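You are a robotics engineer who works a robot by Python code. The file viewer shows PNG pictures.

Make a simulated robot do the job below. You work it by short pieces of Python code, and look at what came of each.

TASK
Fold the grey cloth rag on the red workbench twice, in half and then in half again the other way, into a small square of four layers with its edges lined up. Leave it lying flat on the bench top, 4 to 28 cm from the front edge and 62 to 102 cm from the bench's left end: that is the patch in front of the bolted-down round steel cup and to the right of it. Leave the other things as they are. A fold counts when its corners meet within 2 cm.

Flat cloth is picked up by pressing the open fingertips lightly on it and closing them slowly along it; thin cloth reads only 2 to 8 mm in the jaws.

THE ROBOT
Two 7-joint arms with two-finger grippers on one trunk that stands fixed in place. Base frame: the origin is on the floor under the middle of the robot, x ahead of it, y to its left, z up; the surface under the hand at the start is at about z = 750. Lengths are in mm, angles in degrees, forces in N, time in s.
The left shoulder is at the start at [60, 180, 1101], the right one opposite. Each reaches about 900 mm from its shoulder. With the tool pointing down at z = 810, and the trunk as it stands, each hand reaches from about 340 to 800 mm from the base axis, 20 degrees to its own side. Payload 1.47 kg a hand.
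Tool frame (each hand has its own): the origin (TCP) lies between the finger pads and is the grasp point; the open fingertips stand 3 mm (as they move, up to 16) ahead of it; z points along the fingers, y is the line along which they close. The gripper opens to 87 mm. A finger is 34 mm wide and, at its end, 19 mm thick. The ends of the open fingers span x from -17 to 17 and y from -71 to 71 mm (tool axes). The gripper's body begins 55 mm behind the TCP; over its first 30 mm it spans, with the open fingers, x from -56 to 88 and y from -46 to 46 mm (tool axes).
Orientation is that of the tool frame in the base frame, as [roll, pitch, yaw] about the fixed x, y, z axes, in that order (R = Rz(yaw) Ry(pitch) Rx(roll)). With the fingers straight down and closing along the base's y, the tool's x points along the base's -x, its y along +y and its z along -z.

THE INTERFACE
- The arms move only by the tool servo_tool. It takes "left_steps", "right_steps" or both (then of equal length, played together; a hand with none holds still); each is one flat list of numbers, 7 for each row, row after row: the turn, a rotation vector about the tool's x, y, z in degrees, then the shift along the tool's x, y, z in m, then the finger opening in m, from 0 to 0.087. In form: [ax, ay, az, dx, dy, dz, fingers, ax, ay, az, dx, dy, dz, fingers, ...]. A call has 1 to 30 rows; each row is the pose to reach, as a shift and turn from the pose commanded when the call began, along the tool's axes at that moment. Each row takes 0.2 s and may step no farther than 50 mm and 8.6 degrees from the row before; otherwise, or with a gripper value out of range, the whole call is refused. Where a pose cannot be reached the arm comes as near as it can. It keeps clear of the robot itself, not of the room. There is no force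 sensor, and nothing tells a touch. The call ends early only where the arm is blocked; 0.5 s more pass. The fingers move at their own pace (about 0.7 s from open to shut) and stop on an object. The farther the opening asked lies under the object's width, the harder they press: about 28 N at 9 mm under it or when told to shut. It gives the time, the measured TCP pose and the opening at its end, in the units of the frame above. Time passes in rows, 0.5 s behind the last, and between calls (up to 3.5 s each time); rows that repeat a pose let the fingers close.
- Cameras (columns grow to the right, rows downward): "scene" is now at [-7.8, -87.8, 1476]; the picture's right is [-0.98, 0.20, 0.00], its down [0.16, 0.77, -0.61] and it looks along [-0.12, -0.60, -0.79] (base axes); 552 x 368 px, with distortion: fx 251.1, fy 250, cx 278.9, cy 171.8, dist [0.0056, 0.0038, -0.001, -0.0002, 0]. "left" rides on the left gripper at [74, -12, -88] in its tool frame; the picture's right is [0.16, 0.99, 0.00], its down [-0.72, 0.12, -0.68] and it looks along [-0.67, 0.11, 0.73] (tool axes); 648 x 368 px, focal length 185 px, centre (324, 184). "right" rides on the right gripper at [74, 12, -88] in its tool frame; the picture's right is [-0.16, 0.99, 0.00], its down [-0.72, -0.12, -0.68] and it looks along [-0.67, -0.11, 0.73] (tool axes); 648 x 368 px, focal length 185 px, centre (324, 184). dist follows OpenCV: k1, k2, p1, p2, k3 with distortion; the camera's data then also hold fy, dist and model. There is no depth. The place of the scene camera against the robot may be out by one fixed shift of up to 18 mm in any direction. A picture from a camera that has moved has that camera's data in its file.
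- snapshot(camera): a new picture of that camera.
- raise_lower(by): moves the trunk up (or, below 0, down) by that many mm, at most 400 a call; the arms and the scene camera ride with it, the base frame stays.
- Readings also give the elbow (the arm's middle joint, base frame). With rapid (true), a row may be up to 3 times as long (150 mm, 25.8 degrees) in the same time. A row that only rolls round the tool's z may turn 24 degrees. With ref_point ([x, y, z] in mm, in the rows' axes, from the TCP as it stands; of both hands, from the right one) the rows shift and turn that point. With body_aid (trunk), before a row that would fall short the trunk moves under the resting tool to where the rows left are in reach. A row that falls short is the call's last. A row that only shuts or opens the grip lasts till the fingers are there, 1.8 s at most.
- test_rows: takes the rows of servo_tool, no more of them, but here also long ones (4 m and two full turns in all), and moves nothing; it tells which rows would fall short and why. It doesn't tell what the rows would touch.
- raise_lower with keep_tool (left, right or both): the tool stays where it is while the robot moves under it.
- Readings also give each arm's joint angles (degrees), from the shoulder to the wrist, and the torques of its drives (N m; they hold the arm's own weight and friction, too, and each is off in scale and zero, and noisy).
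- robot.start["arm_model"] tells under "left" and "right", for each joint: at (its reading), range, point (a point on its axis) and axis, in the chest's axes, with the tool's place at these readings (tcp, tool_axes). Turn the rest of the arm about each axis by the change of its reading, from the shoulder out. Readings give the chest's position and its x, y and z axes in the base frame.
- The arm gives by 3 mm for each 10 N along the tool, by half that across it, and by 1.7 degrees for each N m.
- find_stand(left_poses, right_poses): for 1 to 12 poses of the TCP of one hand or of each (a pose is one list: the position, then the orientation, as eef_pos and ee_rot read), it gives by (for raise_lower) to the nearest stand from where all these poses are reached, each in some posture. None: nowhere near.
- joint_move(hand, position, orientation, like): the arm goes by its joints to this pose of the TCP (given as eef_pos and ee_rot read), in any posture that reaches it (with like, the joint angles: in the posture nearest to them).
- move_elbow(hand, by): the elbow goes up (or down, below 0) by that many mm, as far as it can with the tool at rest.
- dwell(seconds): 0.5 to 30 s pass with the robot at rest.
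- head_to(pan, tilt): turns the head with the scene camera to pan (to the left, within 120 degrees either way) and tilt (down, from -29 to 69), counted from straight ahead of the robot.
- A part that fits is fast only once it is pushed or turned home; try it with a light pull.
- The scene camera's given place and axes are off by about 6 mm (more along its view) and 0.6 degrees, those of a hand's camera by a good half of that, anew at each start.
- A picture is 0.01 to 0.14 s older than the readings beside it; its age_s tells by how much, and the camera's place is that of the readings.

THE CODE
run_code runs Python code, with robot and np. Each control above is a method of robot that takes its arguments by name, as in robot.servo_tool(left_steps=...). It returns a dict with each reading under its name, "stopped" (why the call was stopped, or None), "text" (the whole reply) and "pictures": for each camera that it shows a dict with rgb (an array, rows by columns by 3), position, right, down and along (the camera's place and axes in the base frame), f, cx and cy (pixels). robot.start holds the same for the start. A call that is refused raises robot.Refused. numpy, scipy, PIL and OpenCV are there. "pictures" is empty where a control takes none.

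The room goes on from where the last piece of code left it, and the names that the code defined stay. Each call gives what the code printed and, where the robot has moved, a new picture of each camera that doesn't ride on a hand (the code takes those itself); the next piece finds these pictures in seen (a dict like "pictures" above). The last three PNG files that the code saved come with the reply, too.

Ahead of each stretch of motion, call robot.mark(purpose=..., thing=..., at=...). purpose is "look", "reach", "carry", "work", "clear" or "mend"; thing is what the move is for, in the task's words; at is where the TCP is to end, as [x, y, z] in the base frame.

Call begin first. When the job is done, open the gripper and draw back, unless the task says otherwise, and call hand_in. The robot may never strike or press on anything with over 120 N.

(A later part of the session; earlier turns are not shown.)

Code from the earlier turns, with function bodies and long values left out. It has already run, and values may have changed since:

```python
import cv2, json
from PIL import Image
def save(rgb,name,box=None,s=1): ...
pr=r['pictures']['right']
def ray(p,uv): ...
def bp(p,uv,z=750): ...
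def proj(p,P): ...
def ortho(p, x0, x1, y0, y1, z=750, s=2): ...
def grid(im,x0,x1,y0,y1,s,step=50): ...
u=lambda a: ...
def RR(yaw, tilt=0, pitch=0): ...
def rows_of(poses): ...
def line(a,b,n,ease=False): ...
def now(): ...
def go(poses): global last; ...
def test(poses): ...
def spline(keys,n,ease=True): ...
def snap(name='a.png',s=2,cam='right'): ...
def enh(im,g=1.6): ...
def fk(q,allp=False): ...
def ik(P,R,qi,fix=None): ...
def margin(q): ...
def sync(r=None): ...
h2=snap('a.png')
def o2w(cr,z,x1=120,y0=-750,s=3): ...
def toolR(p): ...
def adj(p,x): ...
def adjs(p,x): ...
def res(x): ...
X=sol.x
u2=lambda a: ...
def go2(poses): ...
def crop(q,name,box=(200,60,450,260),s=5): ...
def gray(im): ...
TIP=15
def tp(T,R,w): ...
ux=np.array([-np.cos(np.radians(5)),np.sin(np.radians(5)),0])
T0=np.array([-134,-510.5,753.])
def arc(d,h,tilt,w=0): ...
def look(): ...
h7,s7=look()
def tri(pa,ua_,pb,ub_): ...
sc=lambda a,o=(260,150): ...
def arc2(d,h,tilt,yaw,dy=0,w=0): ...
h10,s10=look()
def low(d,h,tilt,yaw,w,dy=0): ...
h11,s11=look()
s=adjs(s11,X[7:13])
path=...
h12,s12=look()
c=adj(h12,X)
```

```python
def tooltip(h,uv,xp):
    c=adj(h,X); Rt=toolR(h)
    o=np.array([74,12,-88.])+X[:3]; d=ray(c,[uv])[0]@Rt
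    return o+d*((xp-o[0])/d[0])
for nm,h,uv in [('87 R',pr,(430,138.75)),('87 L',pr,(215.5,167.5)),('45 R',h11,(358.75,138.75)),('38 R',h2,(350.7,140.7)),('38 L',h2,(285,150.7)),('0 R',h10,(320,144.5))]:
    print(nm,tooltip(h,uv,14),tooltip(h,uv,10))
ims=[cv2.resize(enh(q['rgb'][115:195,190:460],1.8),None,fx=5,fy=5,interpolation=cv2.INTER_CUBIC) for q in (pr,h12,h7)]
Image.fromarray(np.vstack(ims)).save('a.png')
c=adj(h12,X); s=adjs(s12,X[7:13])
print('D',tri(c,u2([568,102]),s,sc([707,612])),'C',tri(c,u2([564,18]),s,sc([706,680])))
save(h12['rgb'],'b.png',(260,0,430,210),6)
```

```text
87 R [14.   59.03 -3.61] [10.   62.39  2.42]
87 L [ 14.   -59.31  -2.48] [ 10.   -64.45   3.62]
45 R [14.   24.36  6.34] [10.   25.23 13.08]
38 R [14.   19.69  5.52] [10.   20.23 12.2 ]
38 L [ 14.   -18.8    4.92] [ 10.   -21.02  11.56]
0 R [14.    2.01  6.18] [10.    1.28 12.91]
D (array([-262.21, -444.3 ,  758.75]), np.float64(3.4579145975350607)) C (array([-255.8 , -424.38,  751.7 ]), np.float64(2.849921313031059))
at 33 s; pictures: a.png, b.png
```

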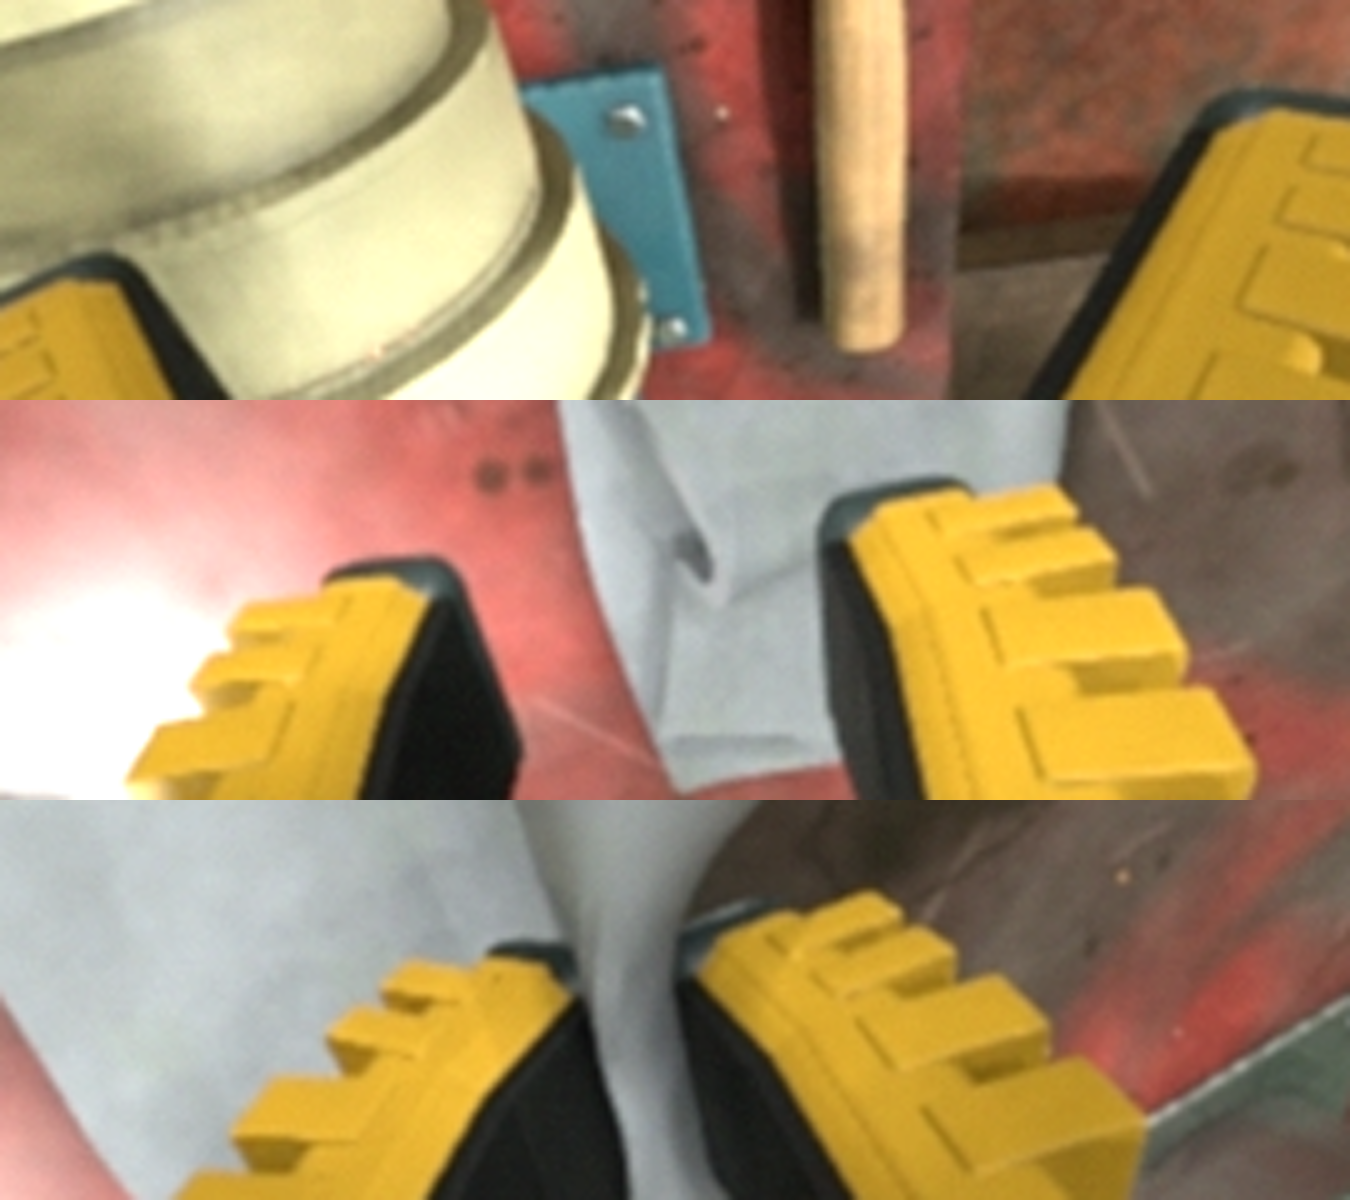

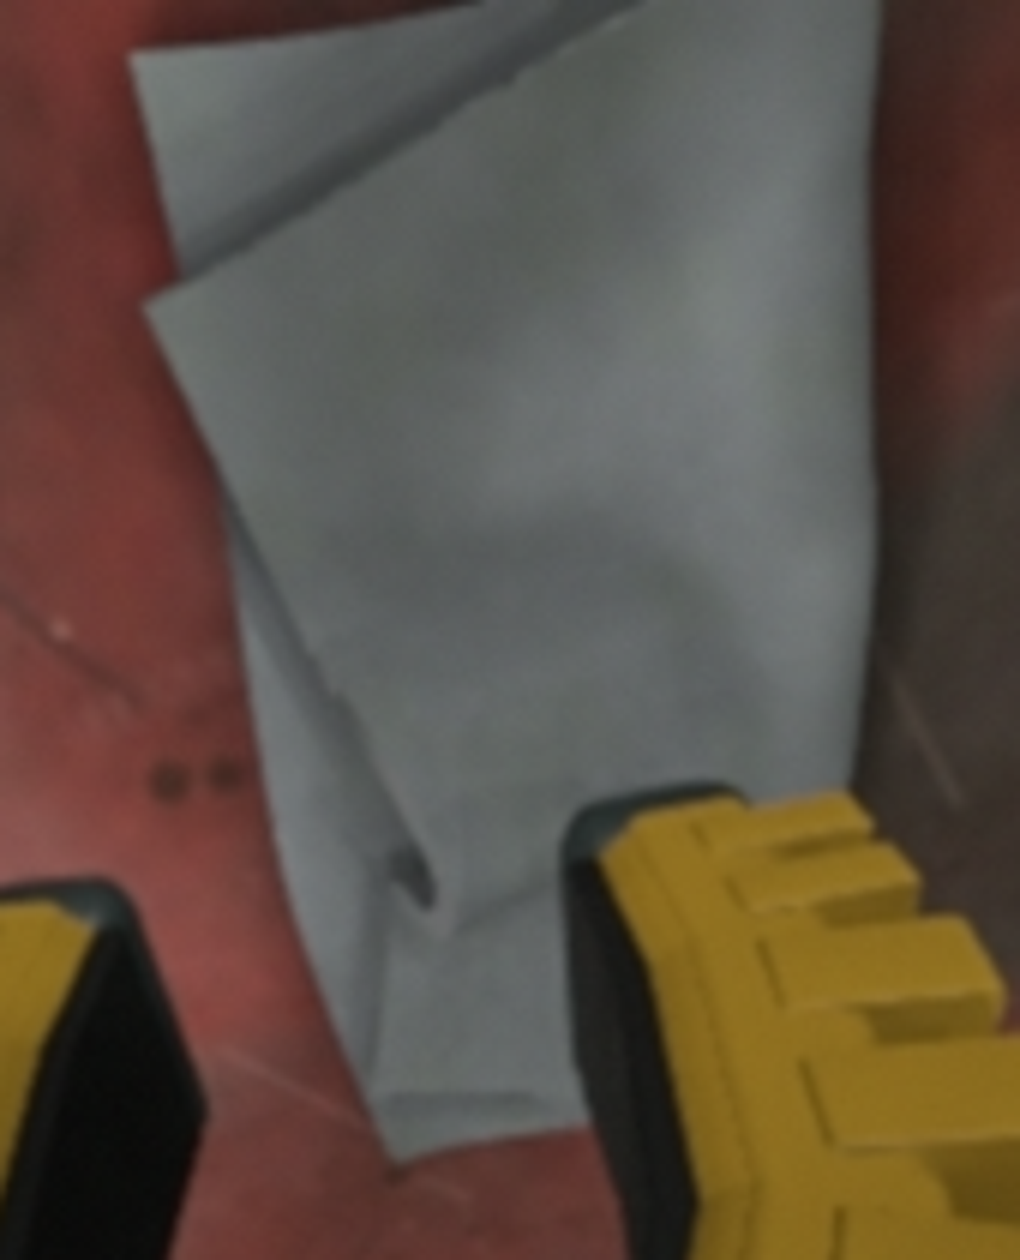

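```python
path=line(now(),([-239,-512,800],RR(-5),43),12)+[([-239,-512,788],RR(-5),43)]
test(path+[([-239,-512,770],RR(-5),43)])
robot.mark(purpose='mend',thing='grey cloth rag',at=[-239,-512,788])
r=go2(path)
h13,s13=look()
c=adj(h13,X); Image.fromarray(grid(enh(ortho(c,-340,-120,-630,-390,760,4)),-340,-120,-630,-390,4)).save('b.png')
```

```text
every row is in reach
stopped None t 36.0 cmd [-239. -512.  788.] got [-238.1, -512.2, 788.0] [-179.7, 0.1, -4.9] w 43.4
  q [91.3, 51.6, -52.5, 109.9, 82.1, 49.7, -6.9] tau [4.23, -18.44, -5.79, -1.8, -0.37, 0.02, 0.17] elbow [26.2, -531.9, 1195.5] chest [29.1, 0.4, 1099.5]
at 36 s; pictures: scene, a.png, c.png, b.png
```

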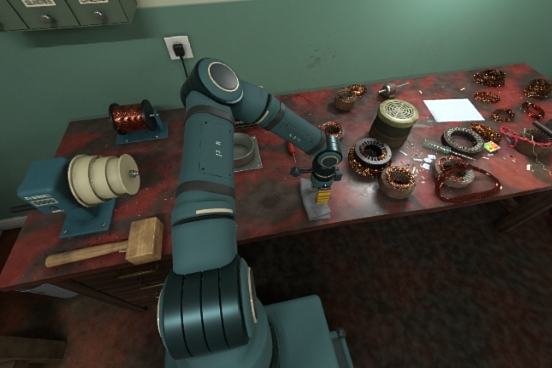

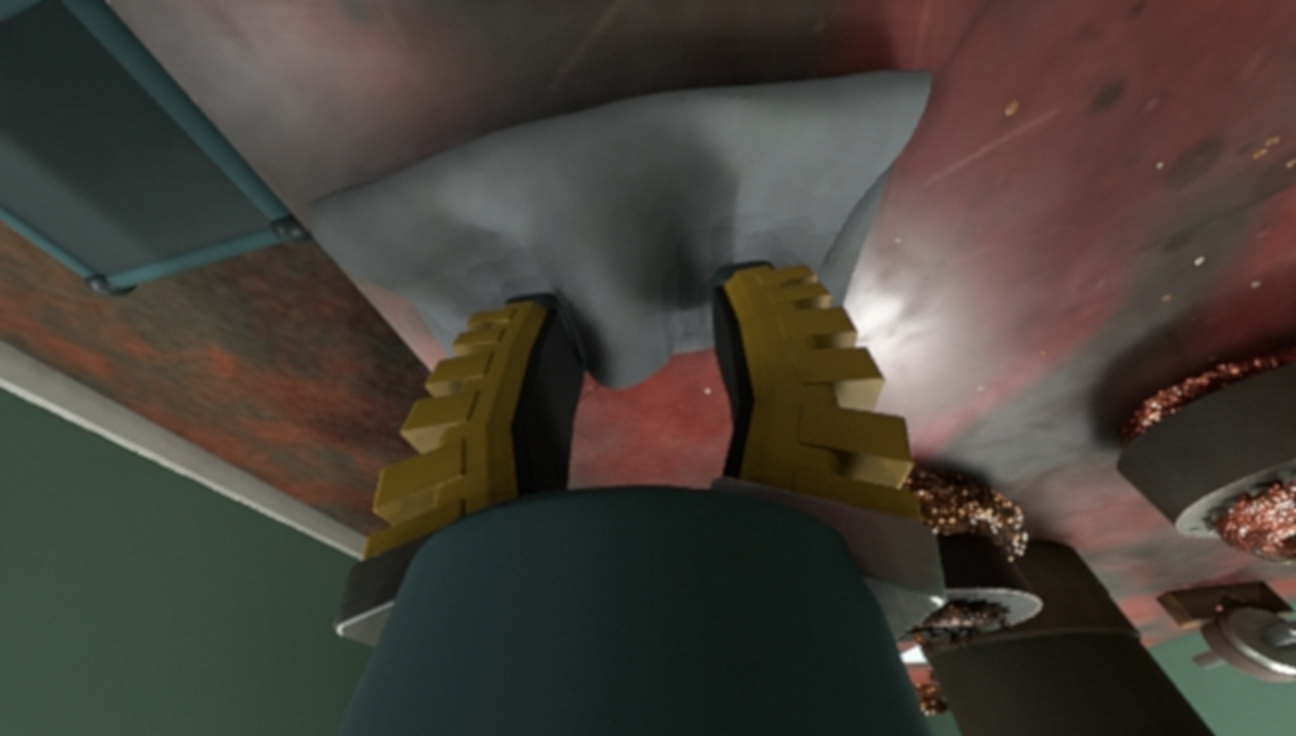

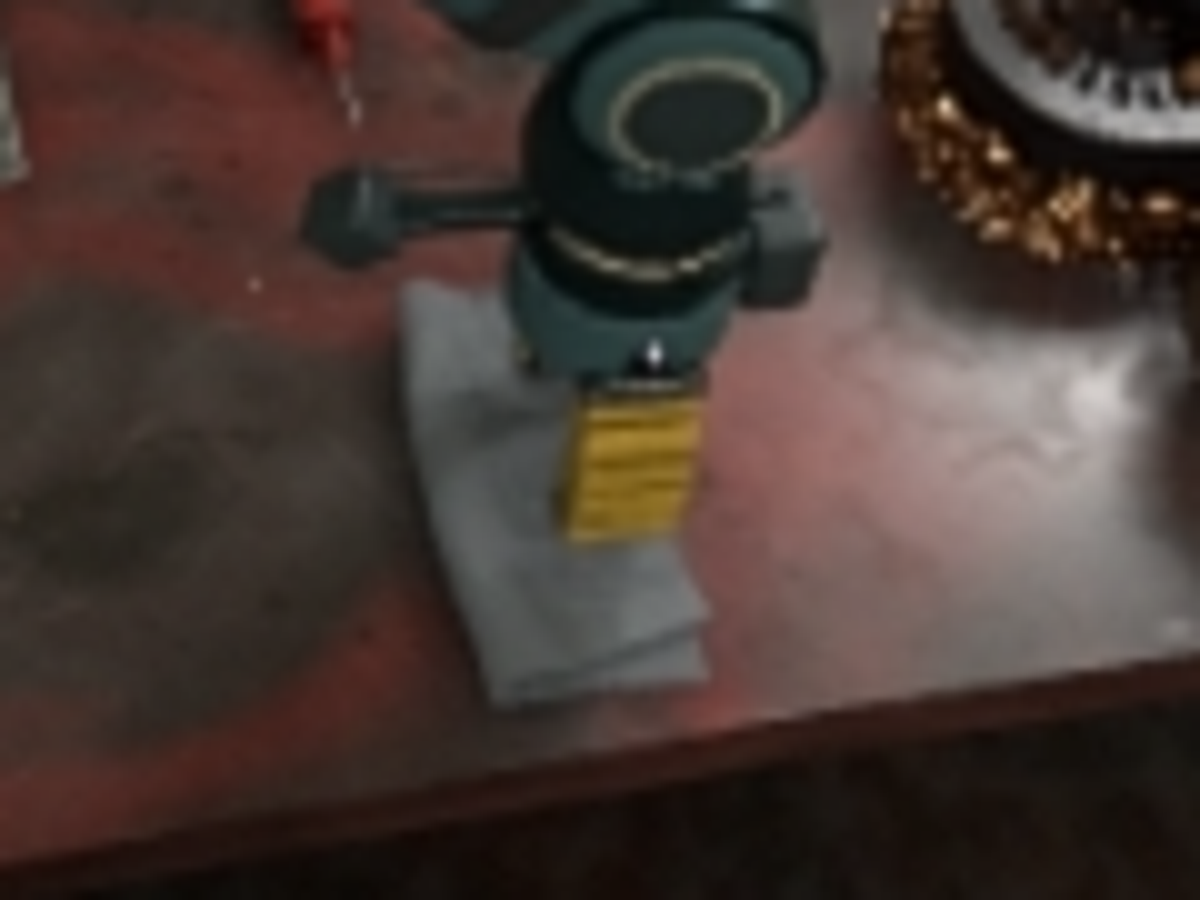

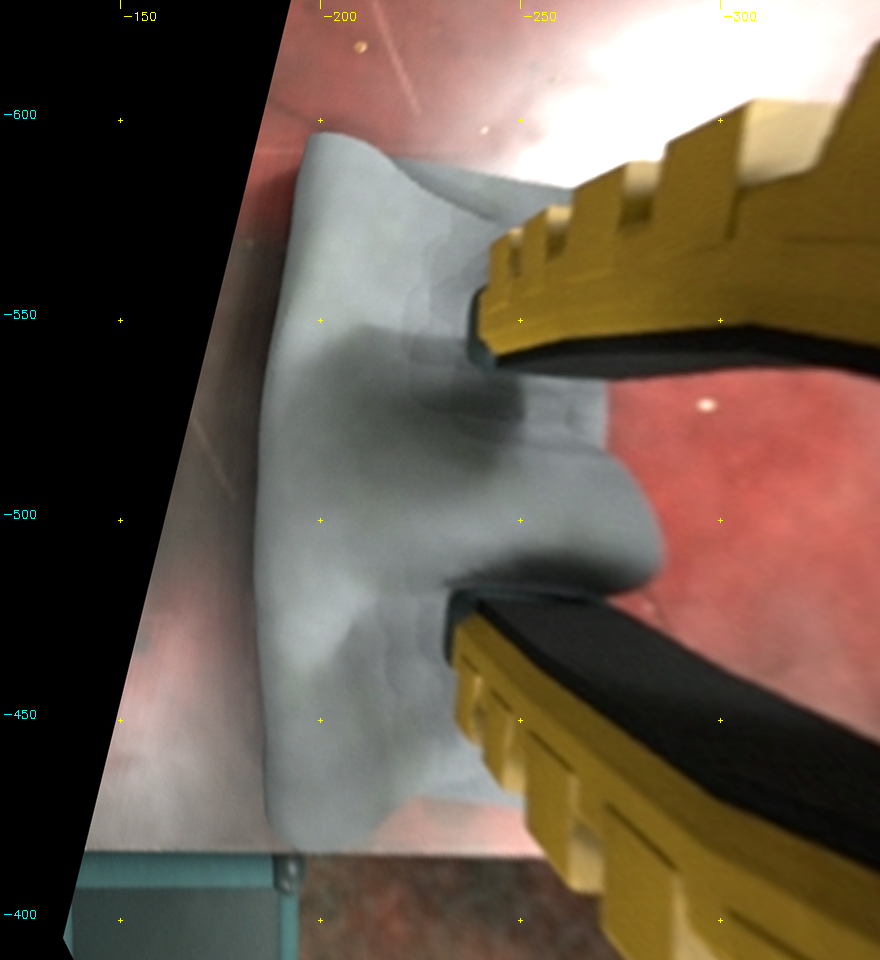

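```python
R2=RR(-5)
path=[([-239,-506,783],R2,47),([-238.5,-501,776],R2,47),([-238.5,-500,771],R2,47),([-238.5,-500,770.5],R2,47)]
robot.mark(purpose='mend',thing='grey cloth rag',at=[-238,-500,770])
r=go2(path[:3])
h14=snap('b.png')
path=[([-238.5,-500,z],R2,w) for z,w in [(770.5,51),(770,55),(769.3,59),(768.5,63),(767.5,67)]]
r=go2(path)
h15,s15=look()
```

```text
stopped None t 37.2 cmd [-238.5 -500.   771. ] got [-239.2, -499.9, 772.1] [-179.8, 0.2, -5.0] w 49.2
  q [92.1, 53.9, -51.5, 110.8, 85.9, 49.4, -10.5] tau [4.49, -18.11, -5.25, -0.71, -0.41, -0.13, 0.16] elbow [20.3, -534.0, 1180.8] chest [29.2, 0.6, 1100.9]
stopped None t 39.6 cmd [-238.5 -500.   767.5] got [-237.2, -500.5, 768.3] [-179.8, 0.3, -5.1] w 72.8
  q [92.2, 54.2, -51.0, 110.8, 86.8, 48.9, -10.9] tau [3.76, -18.6, -5.43, -0.72, -0.48, 0.14, 0.23] elbow [19.2, -533.9, 1175.8] chest [29.2, 0.5, 1100.9]
at 40 s; pictures: scene, b.png, a.png, c.png
```

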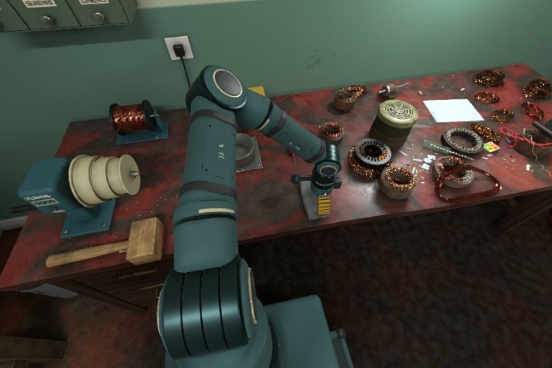

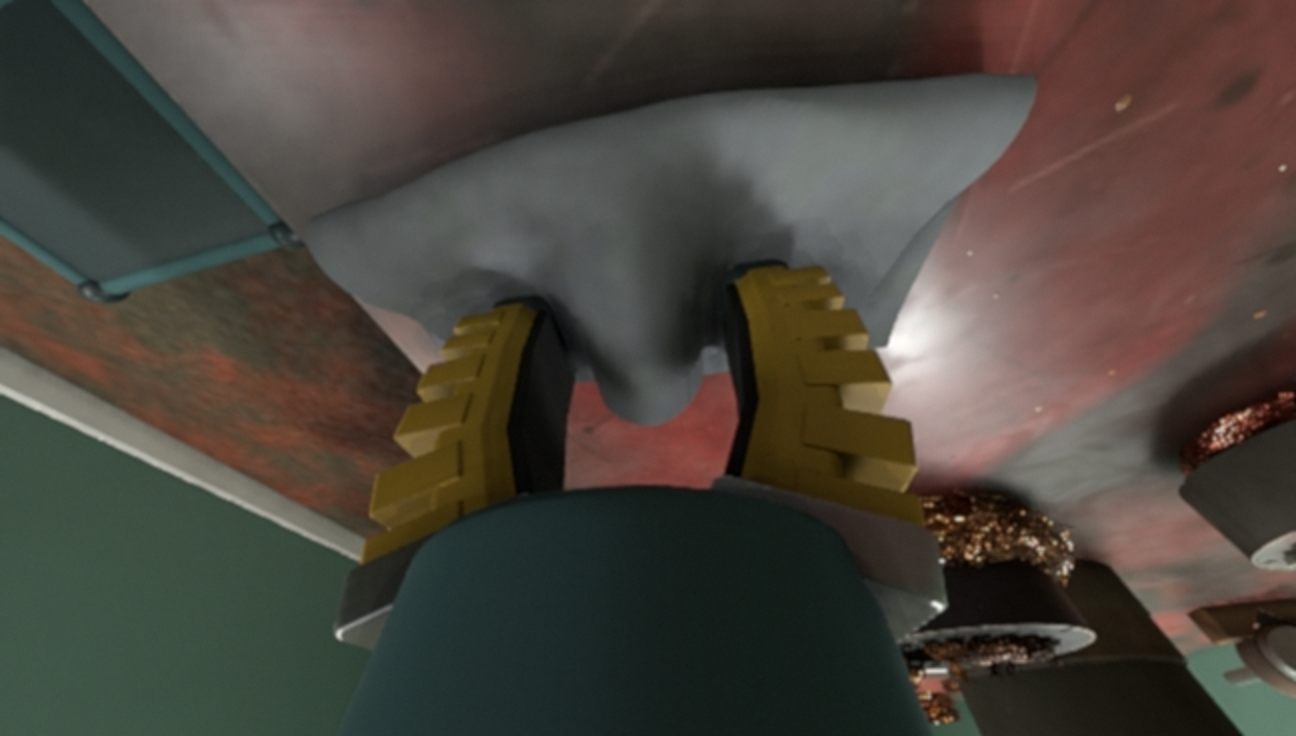

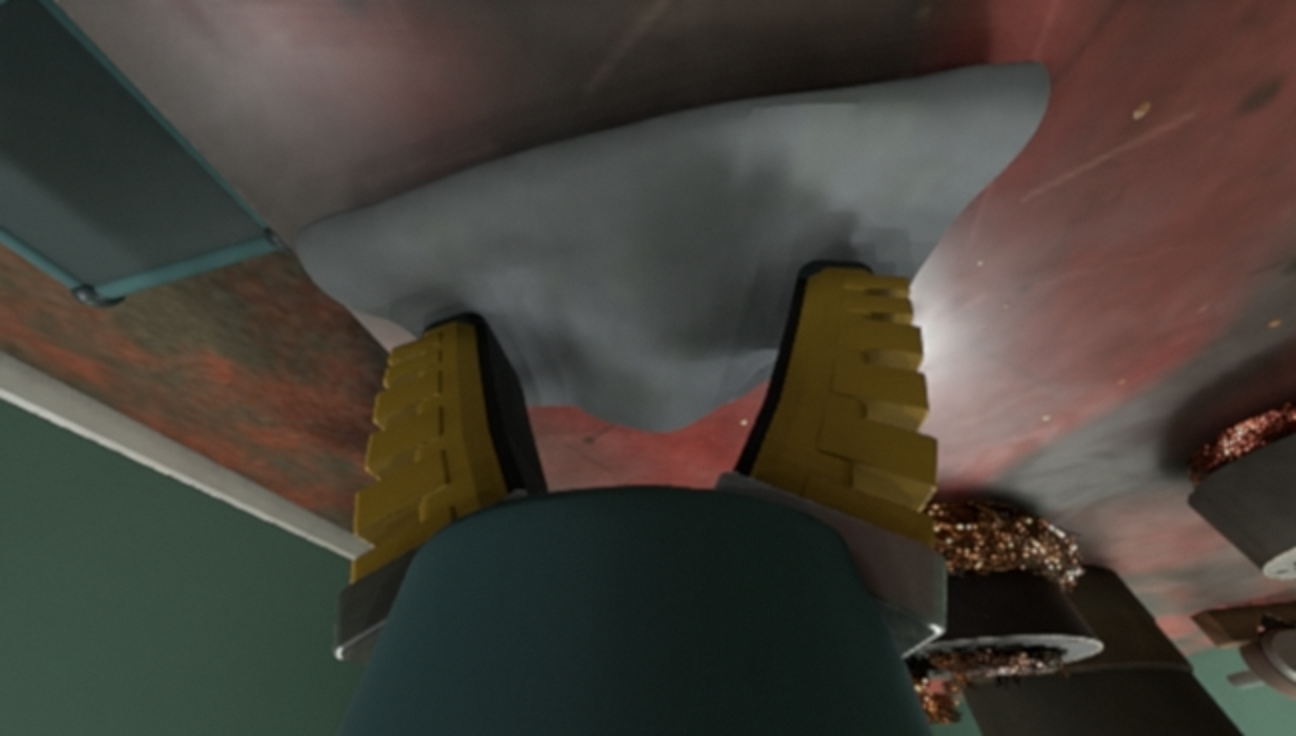

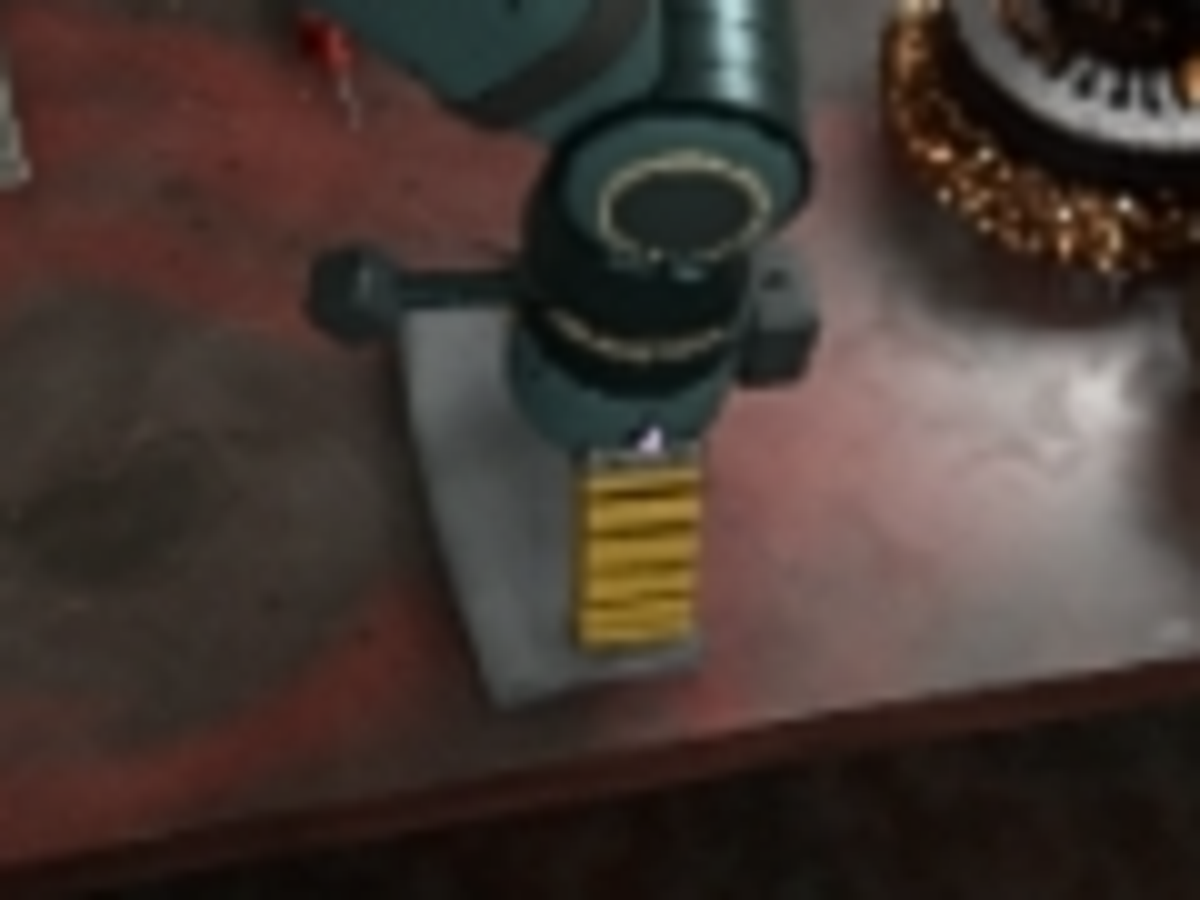

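```python
c=adj(h15,X); Image.fromarray(np.hstack([grid(enh(ortho(adj(h,X),-310,-150,-630,-390,760,4)),-310,-150,-630,-390,4) for h in (h14,h15)])).save('b.png')
Image.fromarray(cv2.resize(enh(h15['rgb'][20:240,130:540],1.8),None,fx=4,fy=4,interpolation=cv2.INTER_CUBIC)).save('a.png')
print(tooltip(h15,u2([478,316]),14),tooltip(h15,u2([800,270]),14),tooltip(h14,u2([547,300]),14),tooltip(h14,u2([728,272]),14))
```

```text
[ 14.   -47.43   4.44] [14.   46.4   4.35] [ 14.   -26.56   7.89] [14.   27.58  8.85]
at 40 s; pictures: b.png, a.png
```

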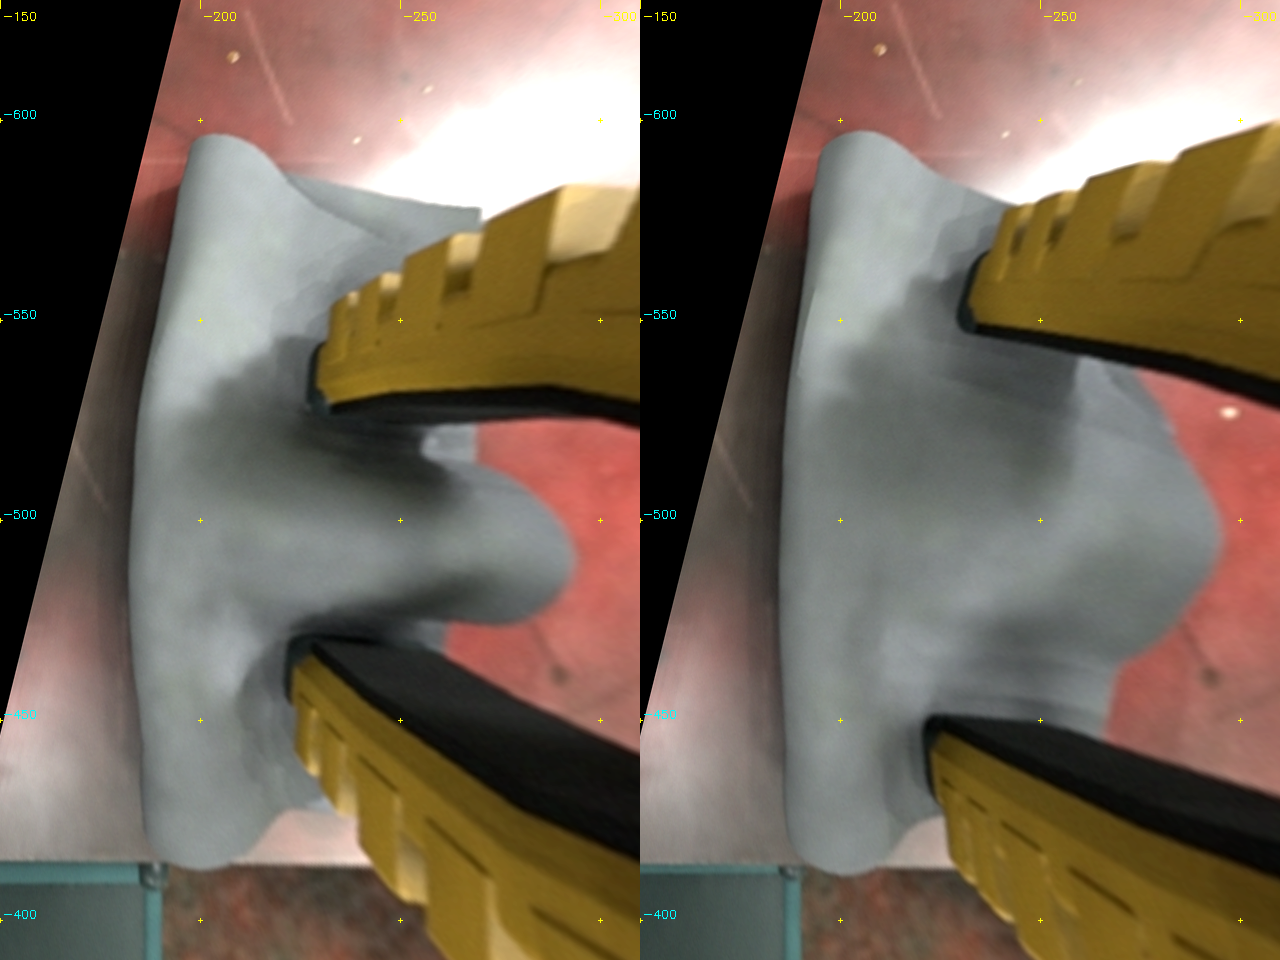

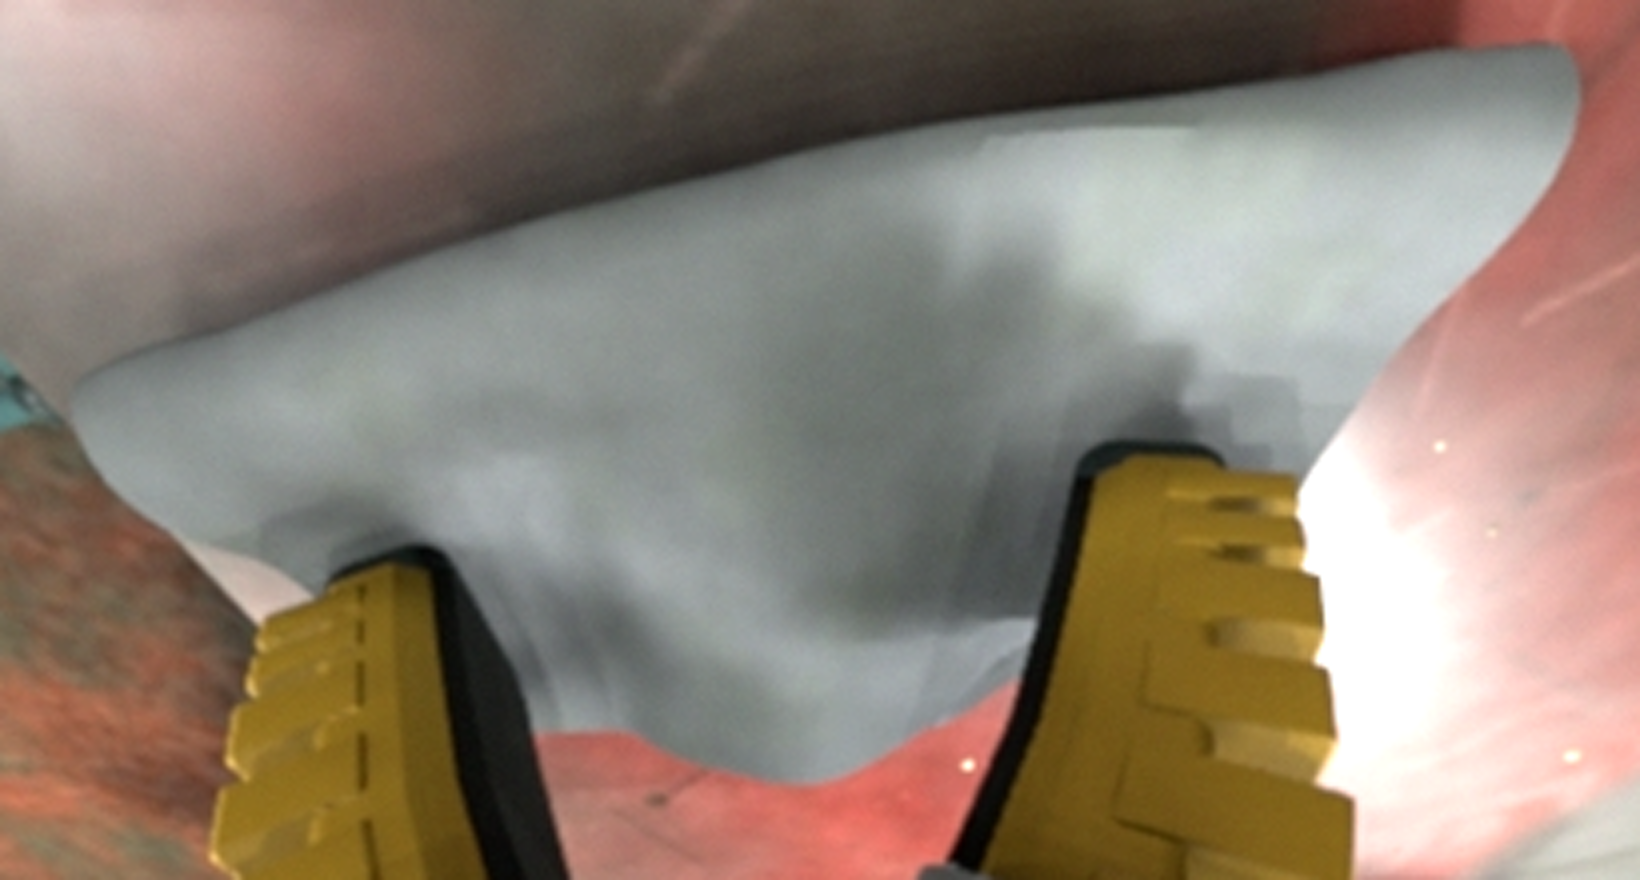

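```python
path=[([-238.5,-500,z],R2,w) for z,w in [(766,67),(765,73),(763.8,77)]]
robot.mark(purpose='mend',thing='grey cloth rag',at=[-238,-500,764])
r=go2(path)
h16,s16=look()
Image.fromarray(np.hstack([grid(enh(ortho(adj(h,X),-310,-150,-630,-390,760,4)),-310,-150,-630,-390,4) for h in (h15,h16)])).save('b.png')
```

```text
stopped None t 41.0 cmd [-238.5 -500.   763.8] got [-238.6, -500.1, 764.6] [-179.9, 0.3, -5.1] w 78.5
  q [92.4, 54.5, -50.7, 110.7, 87.3, 48.8, -11.2] tau [4.11, -18.09, -5.04, -1.02, -0.54, 0.06, 0.22] elbow [19.6, -537.7, 1177.9] chest [29.3, 0.7, 1100.9]
at 41 s; pictures: scene, a.png, c.png, b.png
```

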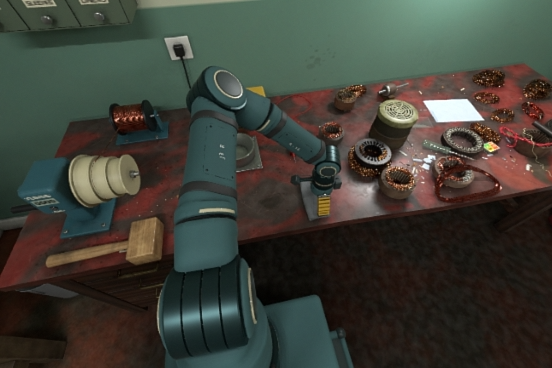

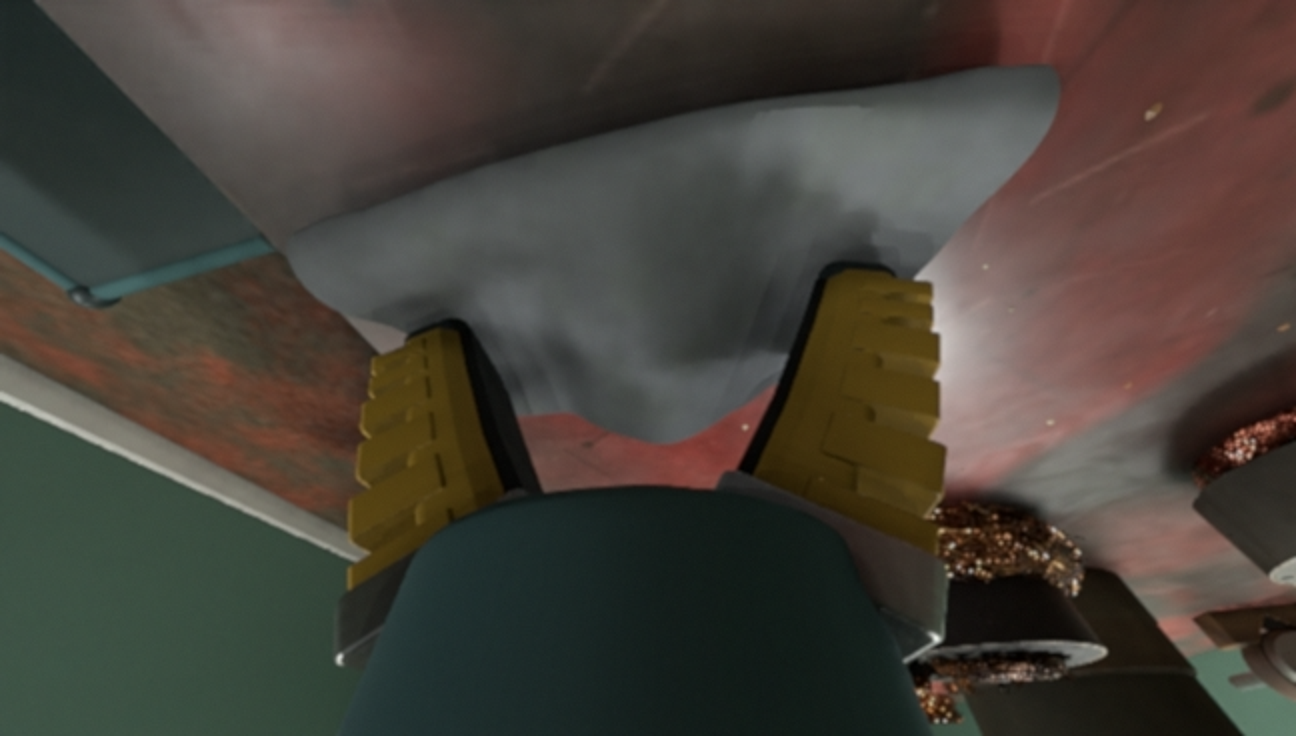

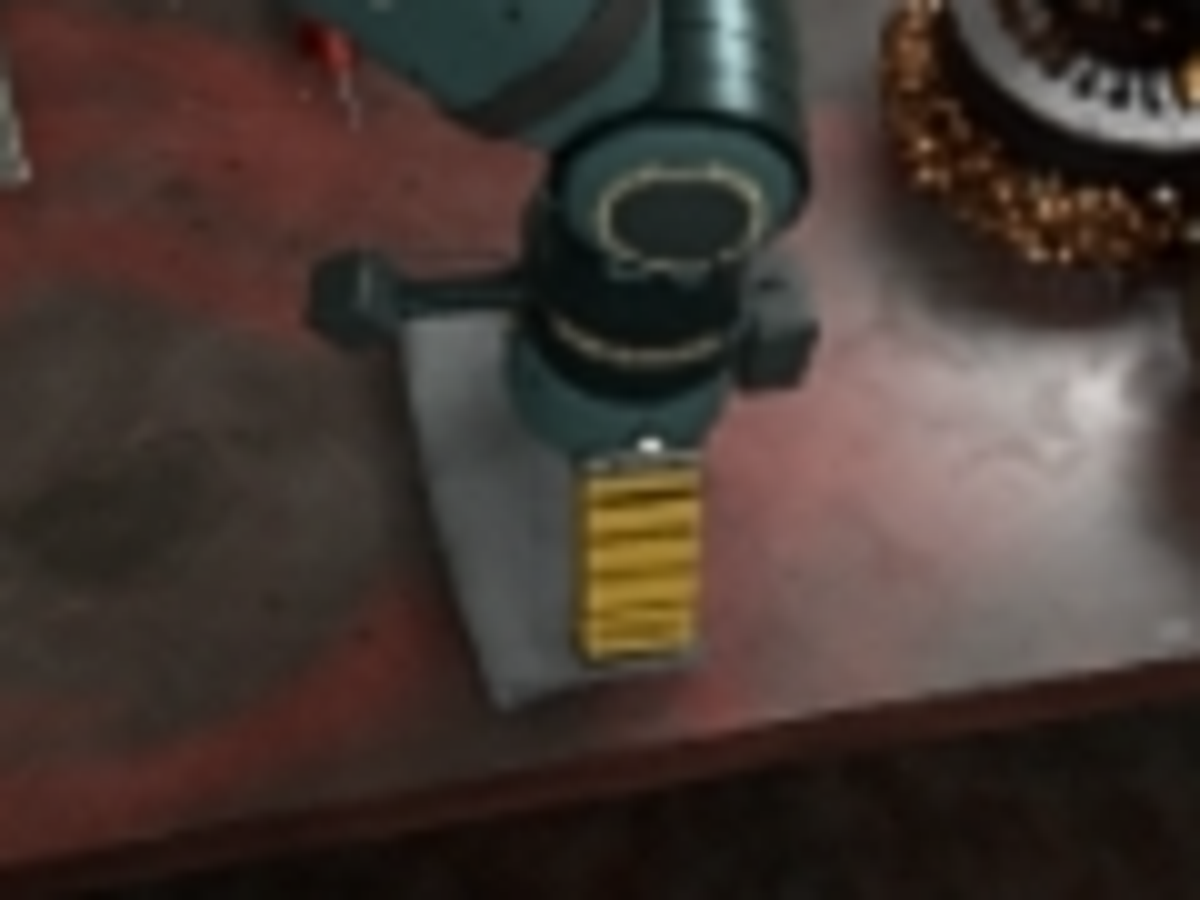

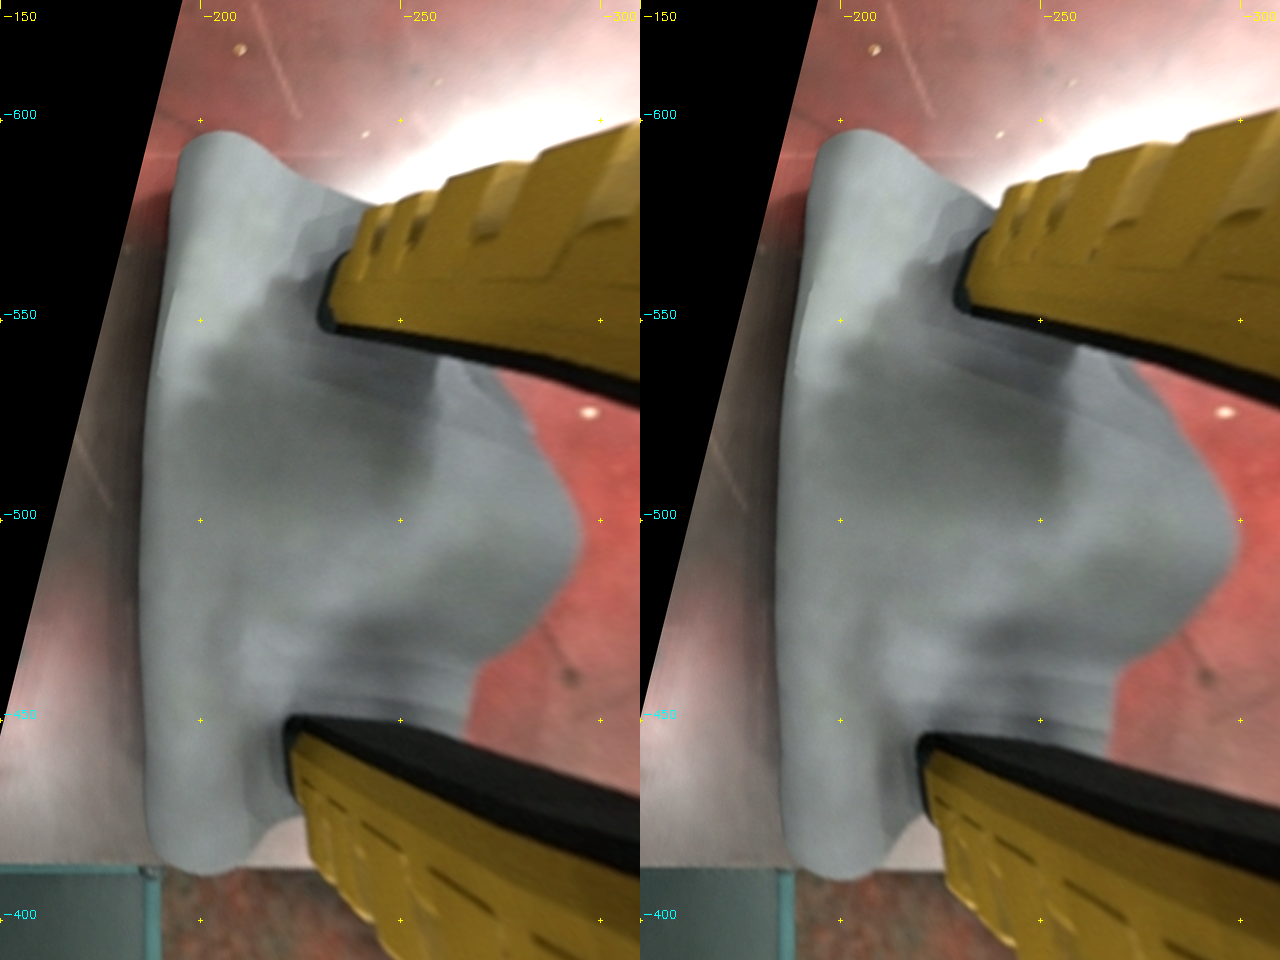

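```python
path=[([-238.5,-500,774],R2,77),([-237,-495,790],R2,75),([-233,-480,808],R2,62),([-228,-462,818],R2,50),([-225,-450,820],R2,42)]
robot.mark(purpose='reach',thing='grey cloth rag',at=[-225,-450,820])
r=go2(path)
h17,s17=look()
Image.fromarray(grid(enh(ortho(adj(h17,X),-310,-150,-630,-390,758,4)),-310,-150,-630,-390,4)).save('b.png')
f7=lambda a:np.array(a)/7+[230,110]-0.43
for uv in [(385,285),(355,250),(290,255),(215,263),(845,215),(875,170),(950,153),(1010,145)]: print(uv,tooltip(h2,f7(uv),14))
```

```text
stopped None t 42.6 cmd [-225. -450.  820.] got [-224.6, -451.0, 818.5] [-179.8, 0.2, -5.0] w 43.7
  q [91.0, 45.7, -54.8, 122.7, 85.0, 48.5, -18.8] tau [3.91, -16.72, -5.21, -1.53, -0.46, 0.04, 0.28] elbow [24.9, -519.6, 1232.6] chest [29.1, 0.4, 1100.9]
(385, 285) [ 14.   -19.14   5.45]
(355, 250) [ 14.   -22.85  11.97]
(290, 255) [ 14.   -28.98  12.77]
(215, 263) [ 14.   -36.11  13.31]
(845, 215) [14.   19.51  6.03]
(875, 170) [14.   22.79 12.55]
(950, 153) [14.   29.26 13.55]
(1010, 145) [14.   34.25 13.4 ]
at 43 s; pictures: scene, a.png, c.png, b.png
```

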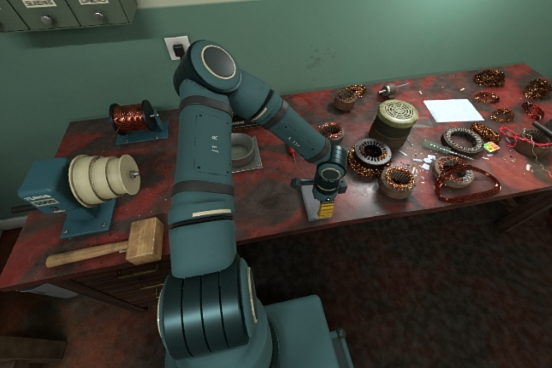

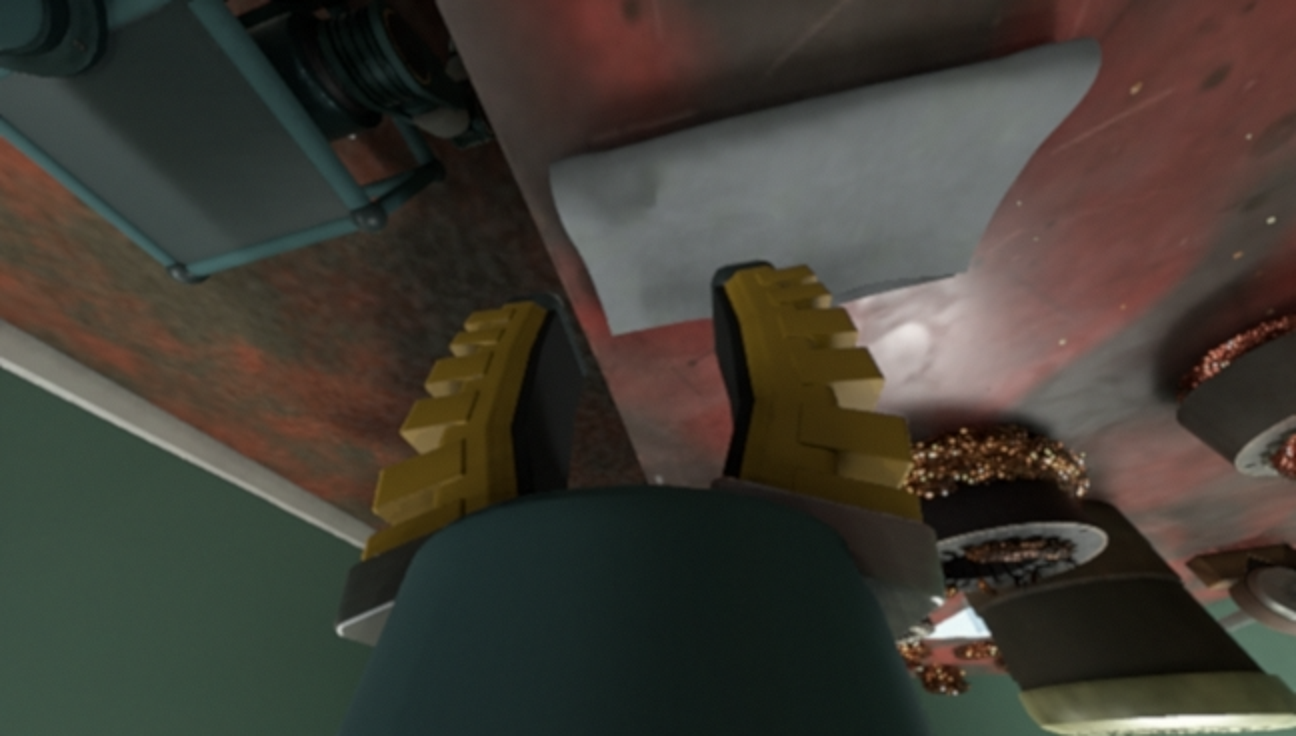

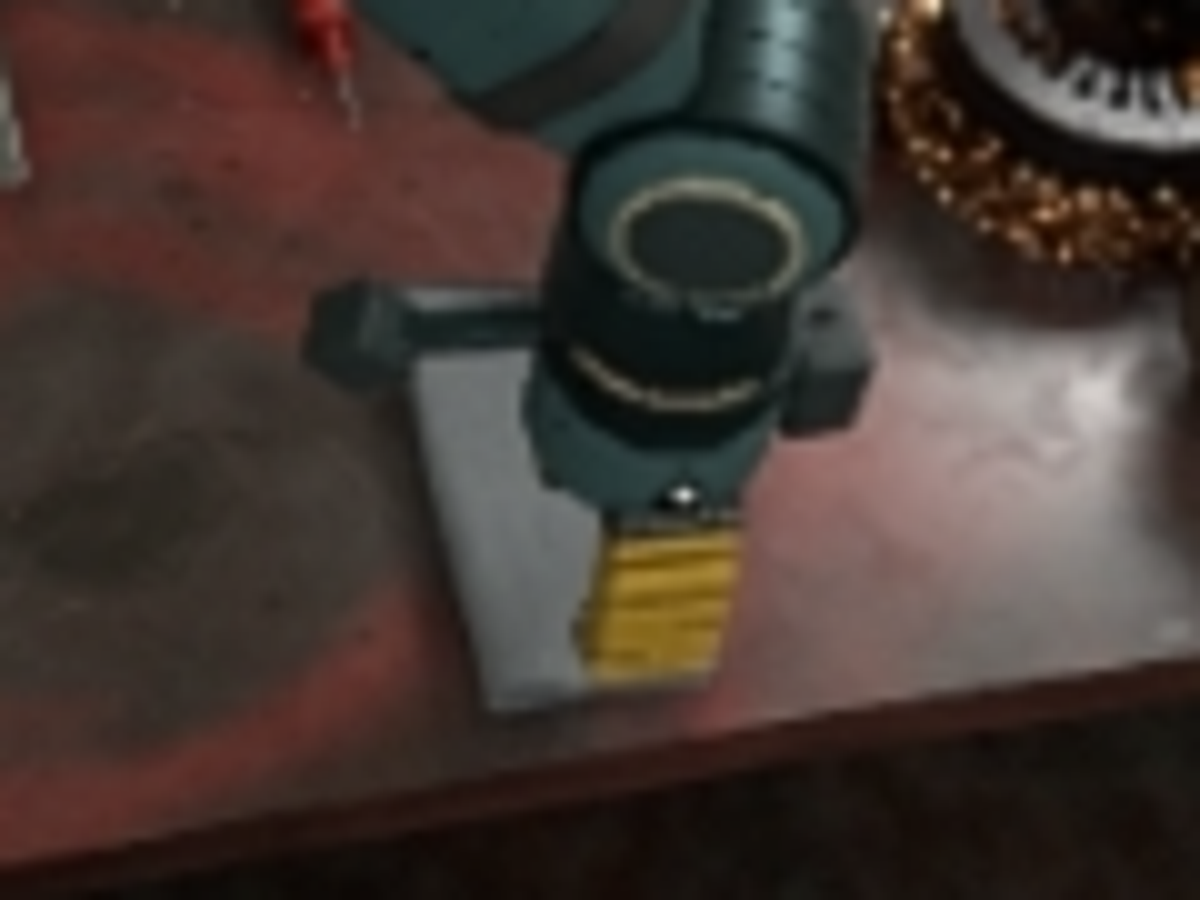

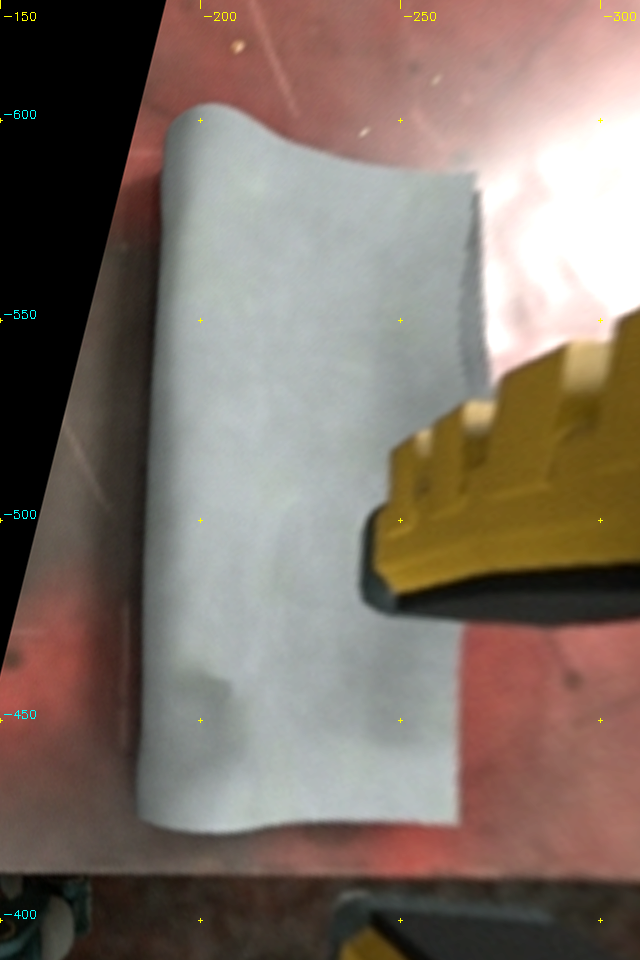

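```python
YW=-2.5
uy=np.array([np.sin(np.radians(YW)),-np.cos(np.radians(YW)),0])  # toward the back
Tin=np.array([-227,-467.,0])   # inner pad, stays in place
def pinch(gap,tilt,z,w):
    R=RR(YW,tilt); Mx=R.as_matrix()
    P=Tin-12*Mx[:,2]-gap/2*Mx[:,1]; P[2]=z
    return (P,R,w)
g=pinch(46,-6,767.5,42); print(g[0])
path=[pinch(46,-2,808,42),pinch(46,-4.5,793,42),pinch(46,-6,780,42),pinch(46,-6,772,42),g]
close=[pinch(w+2,t,767.5,w) for w,t in [(36,-6.5),(30,-7.3),(24,-8.2),(18,-9),(12,-9.5)]]
test(path+close)
robot.mark(purpose='reach',thing='grey cloth rag',at=list(g[0].round()))
r=go2(path)
h18,s18=look(); crop(h18,'b.png')
```

```text
[-225.95 -442.89  767.5 ]
every row is in reach
stopped None t 44.0 cmd [-225.9 -442.9  767.5] got [-226.5, -443.8, 768.4] [174.4, 0.3, -2.5] w 43.7
  q [96.8, 51.6, -47.2, 123.0, 102.0, 49.6, -35.9] tau [4.02, -16.97, -4.53, -0.26, -0.25, -0.07, 0.15] elbow [-2.5, -526.6, 1196.1] chest [29.2, 0.5, 1100.9]
at 44 s; pictures: scene, a.png, c.png, b.png
```

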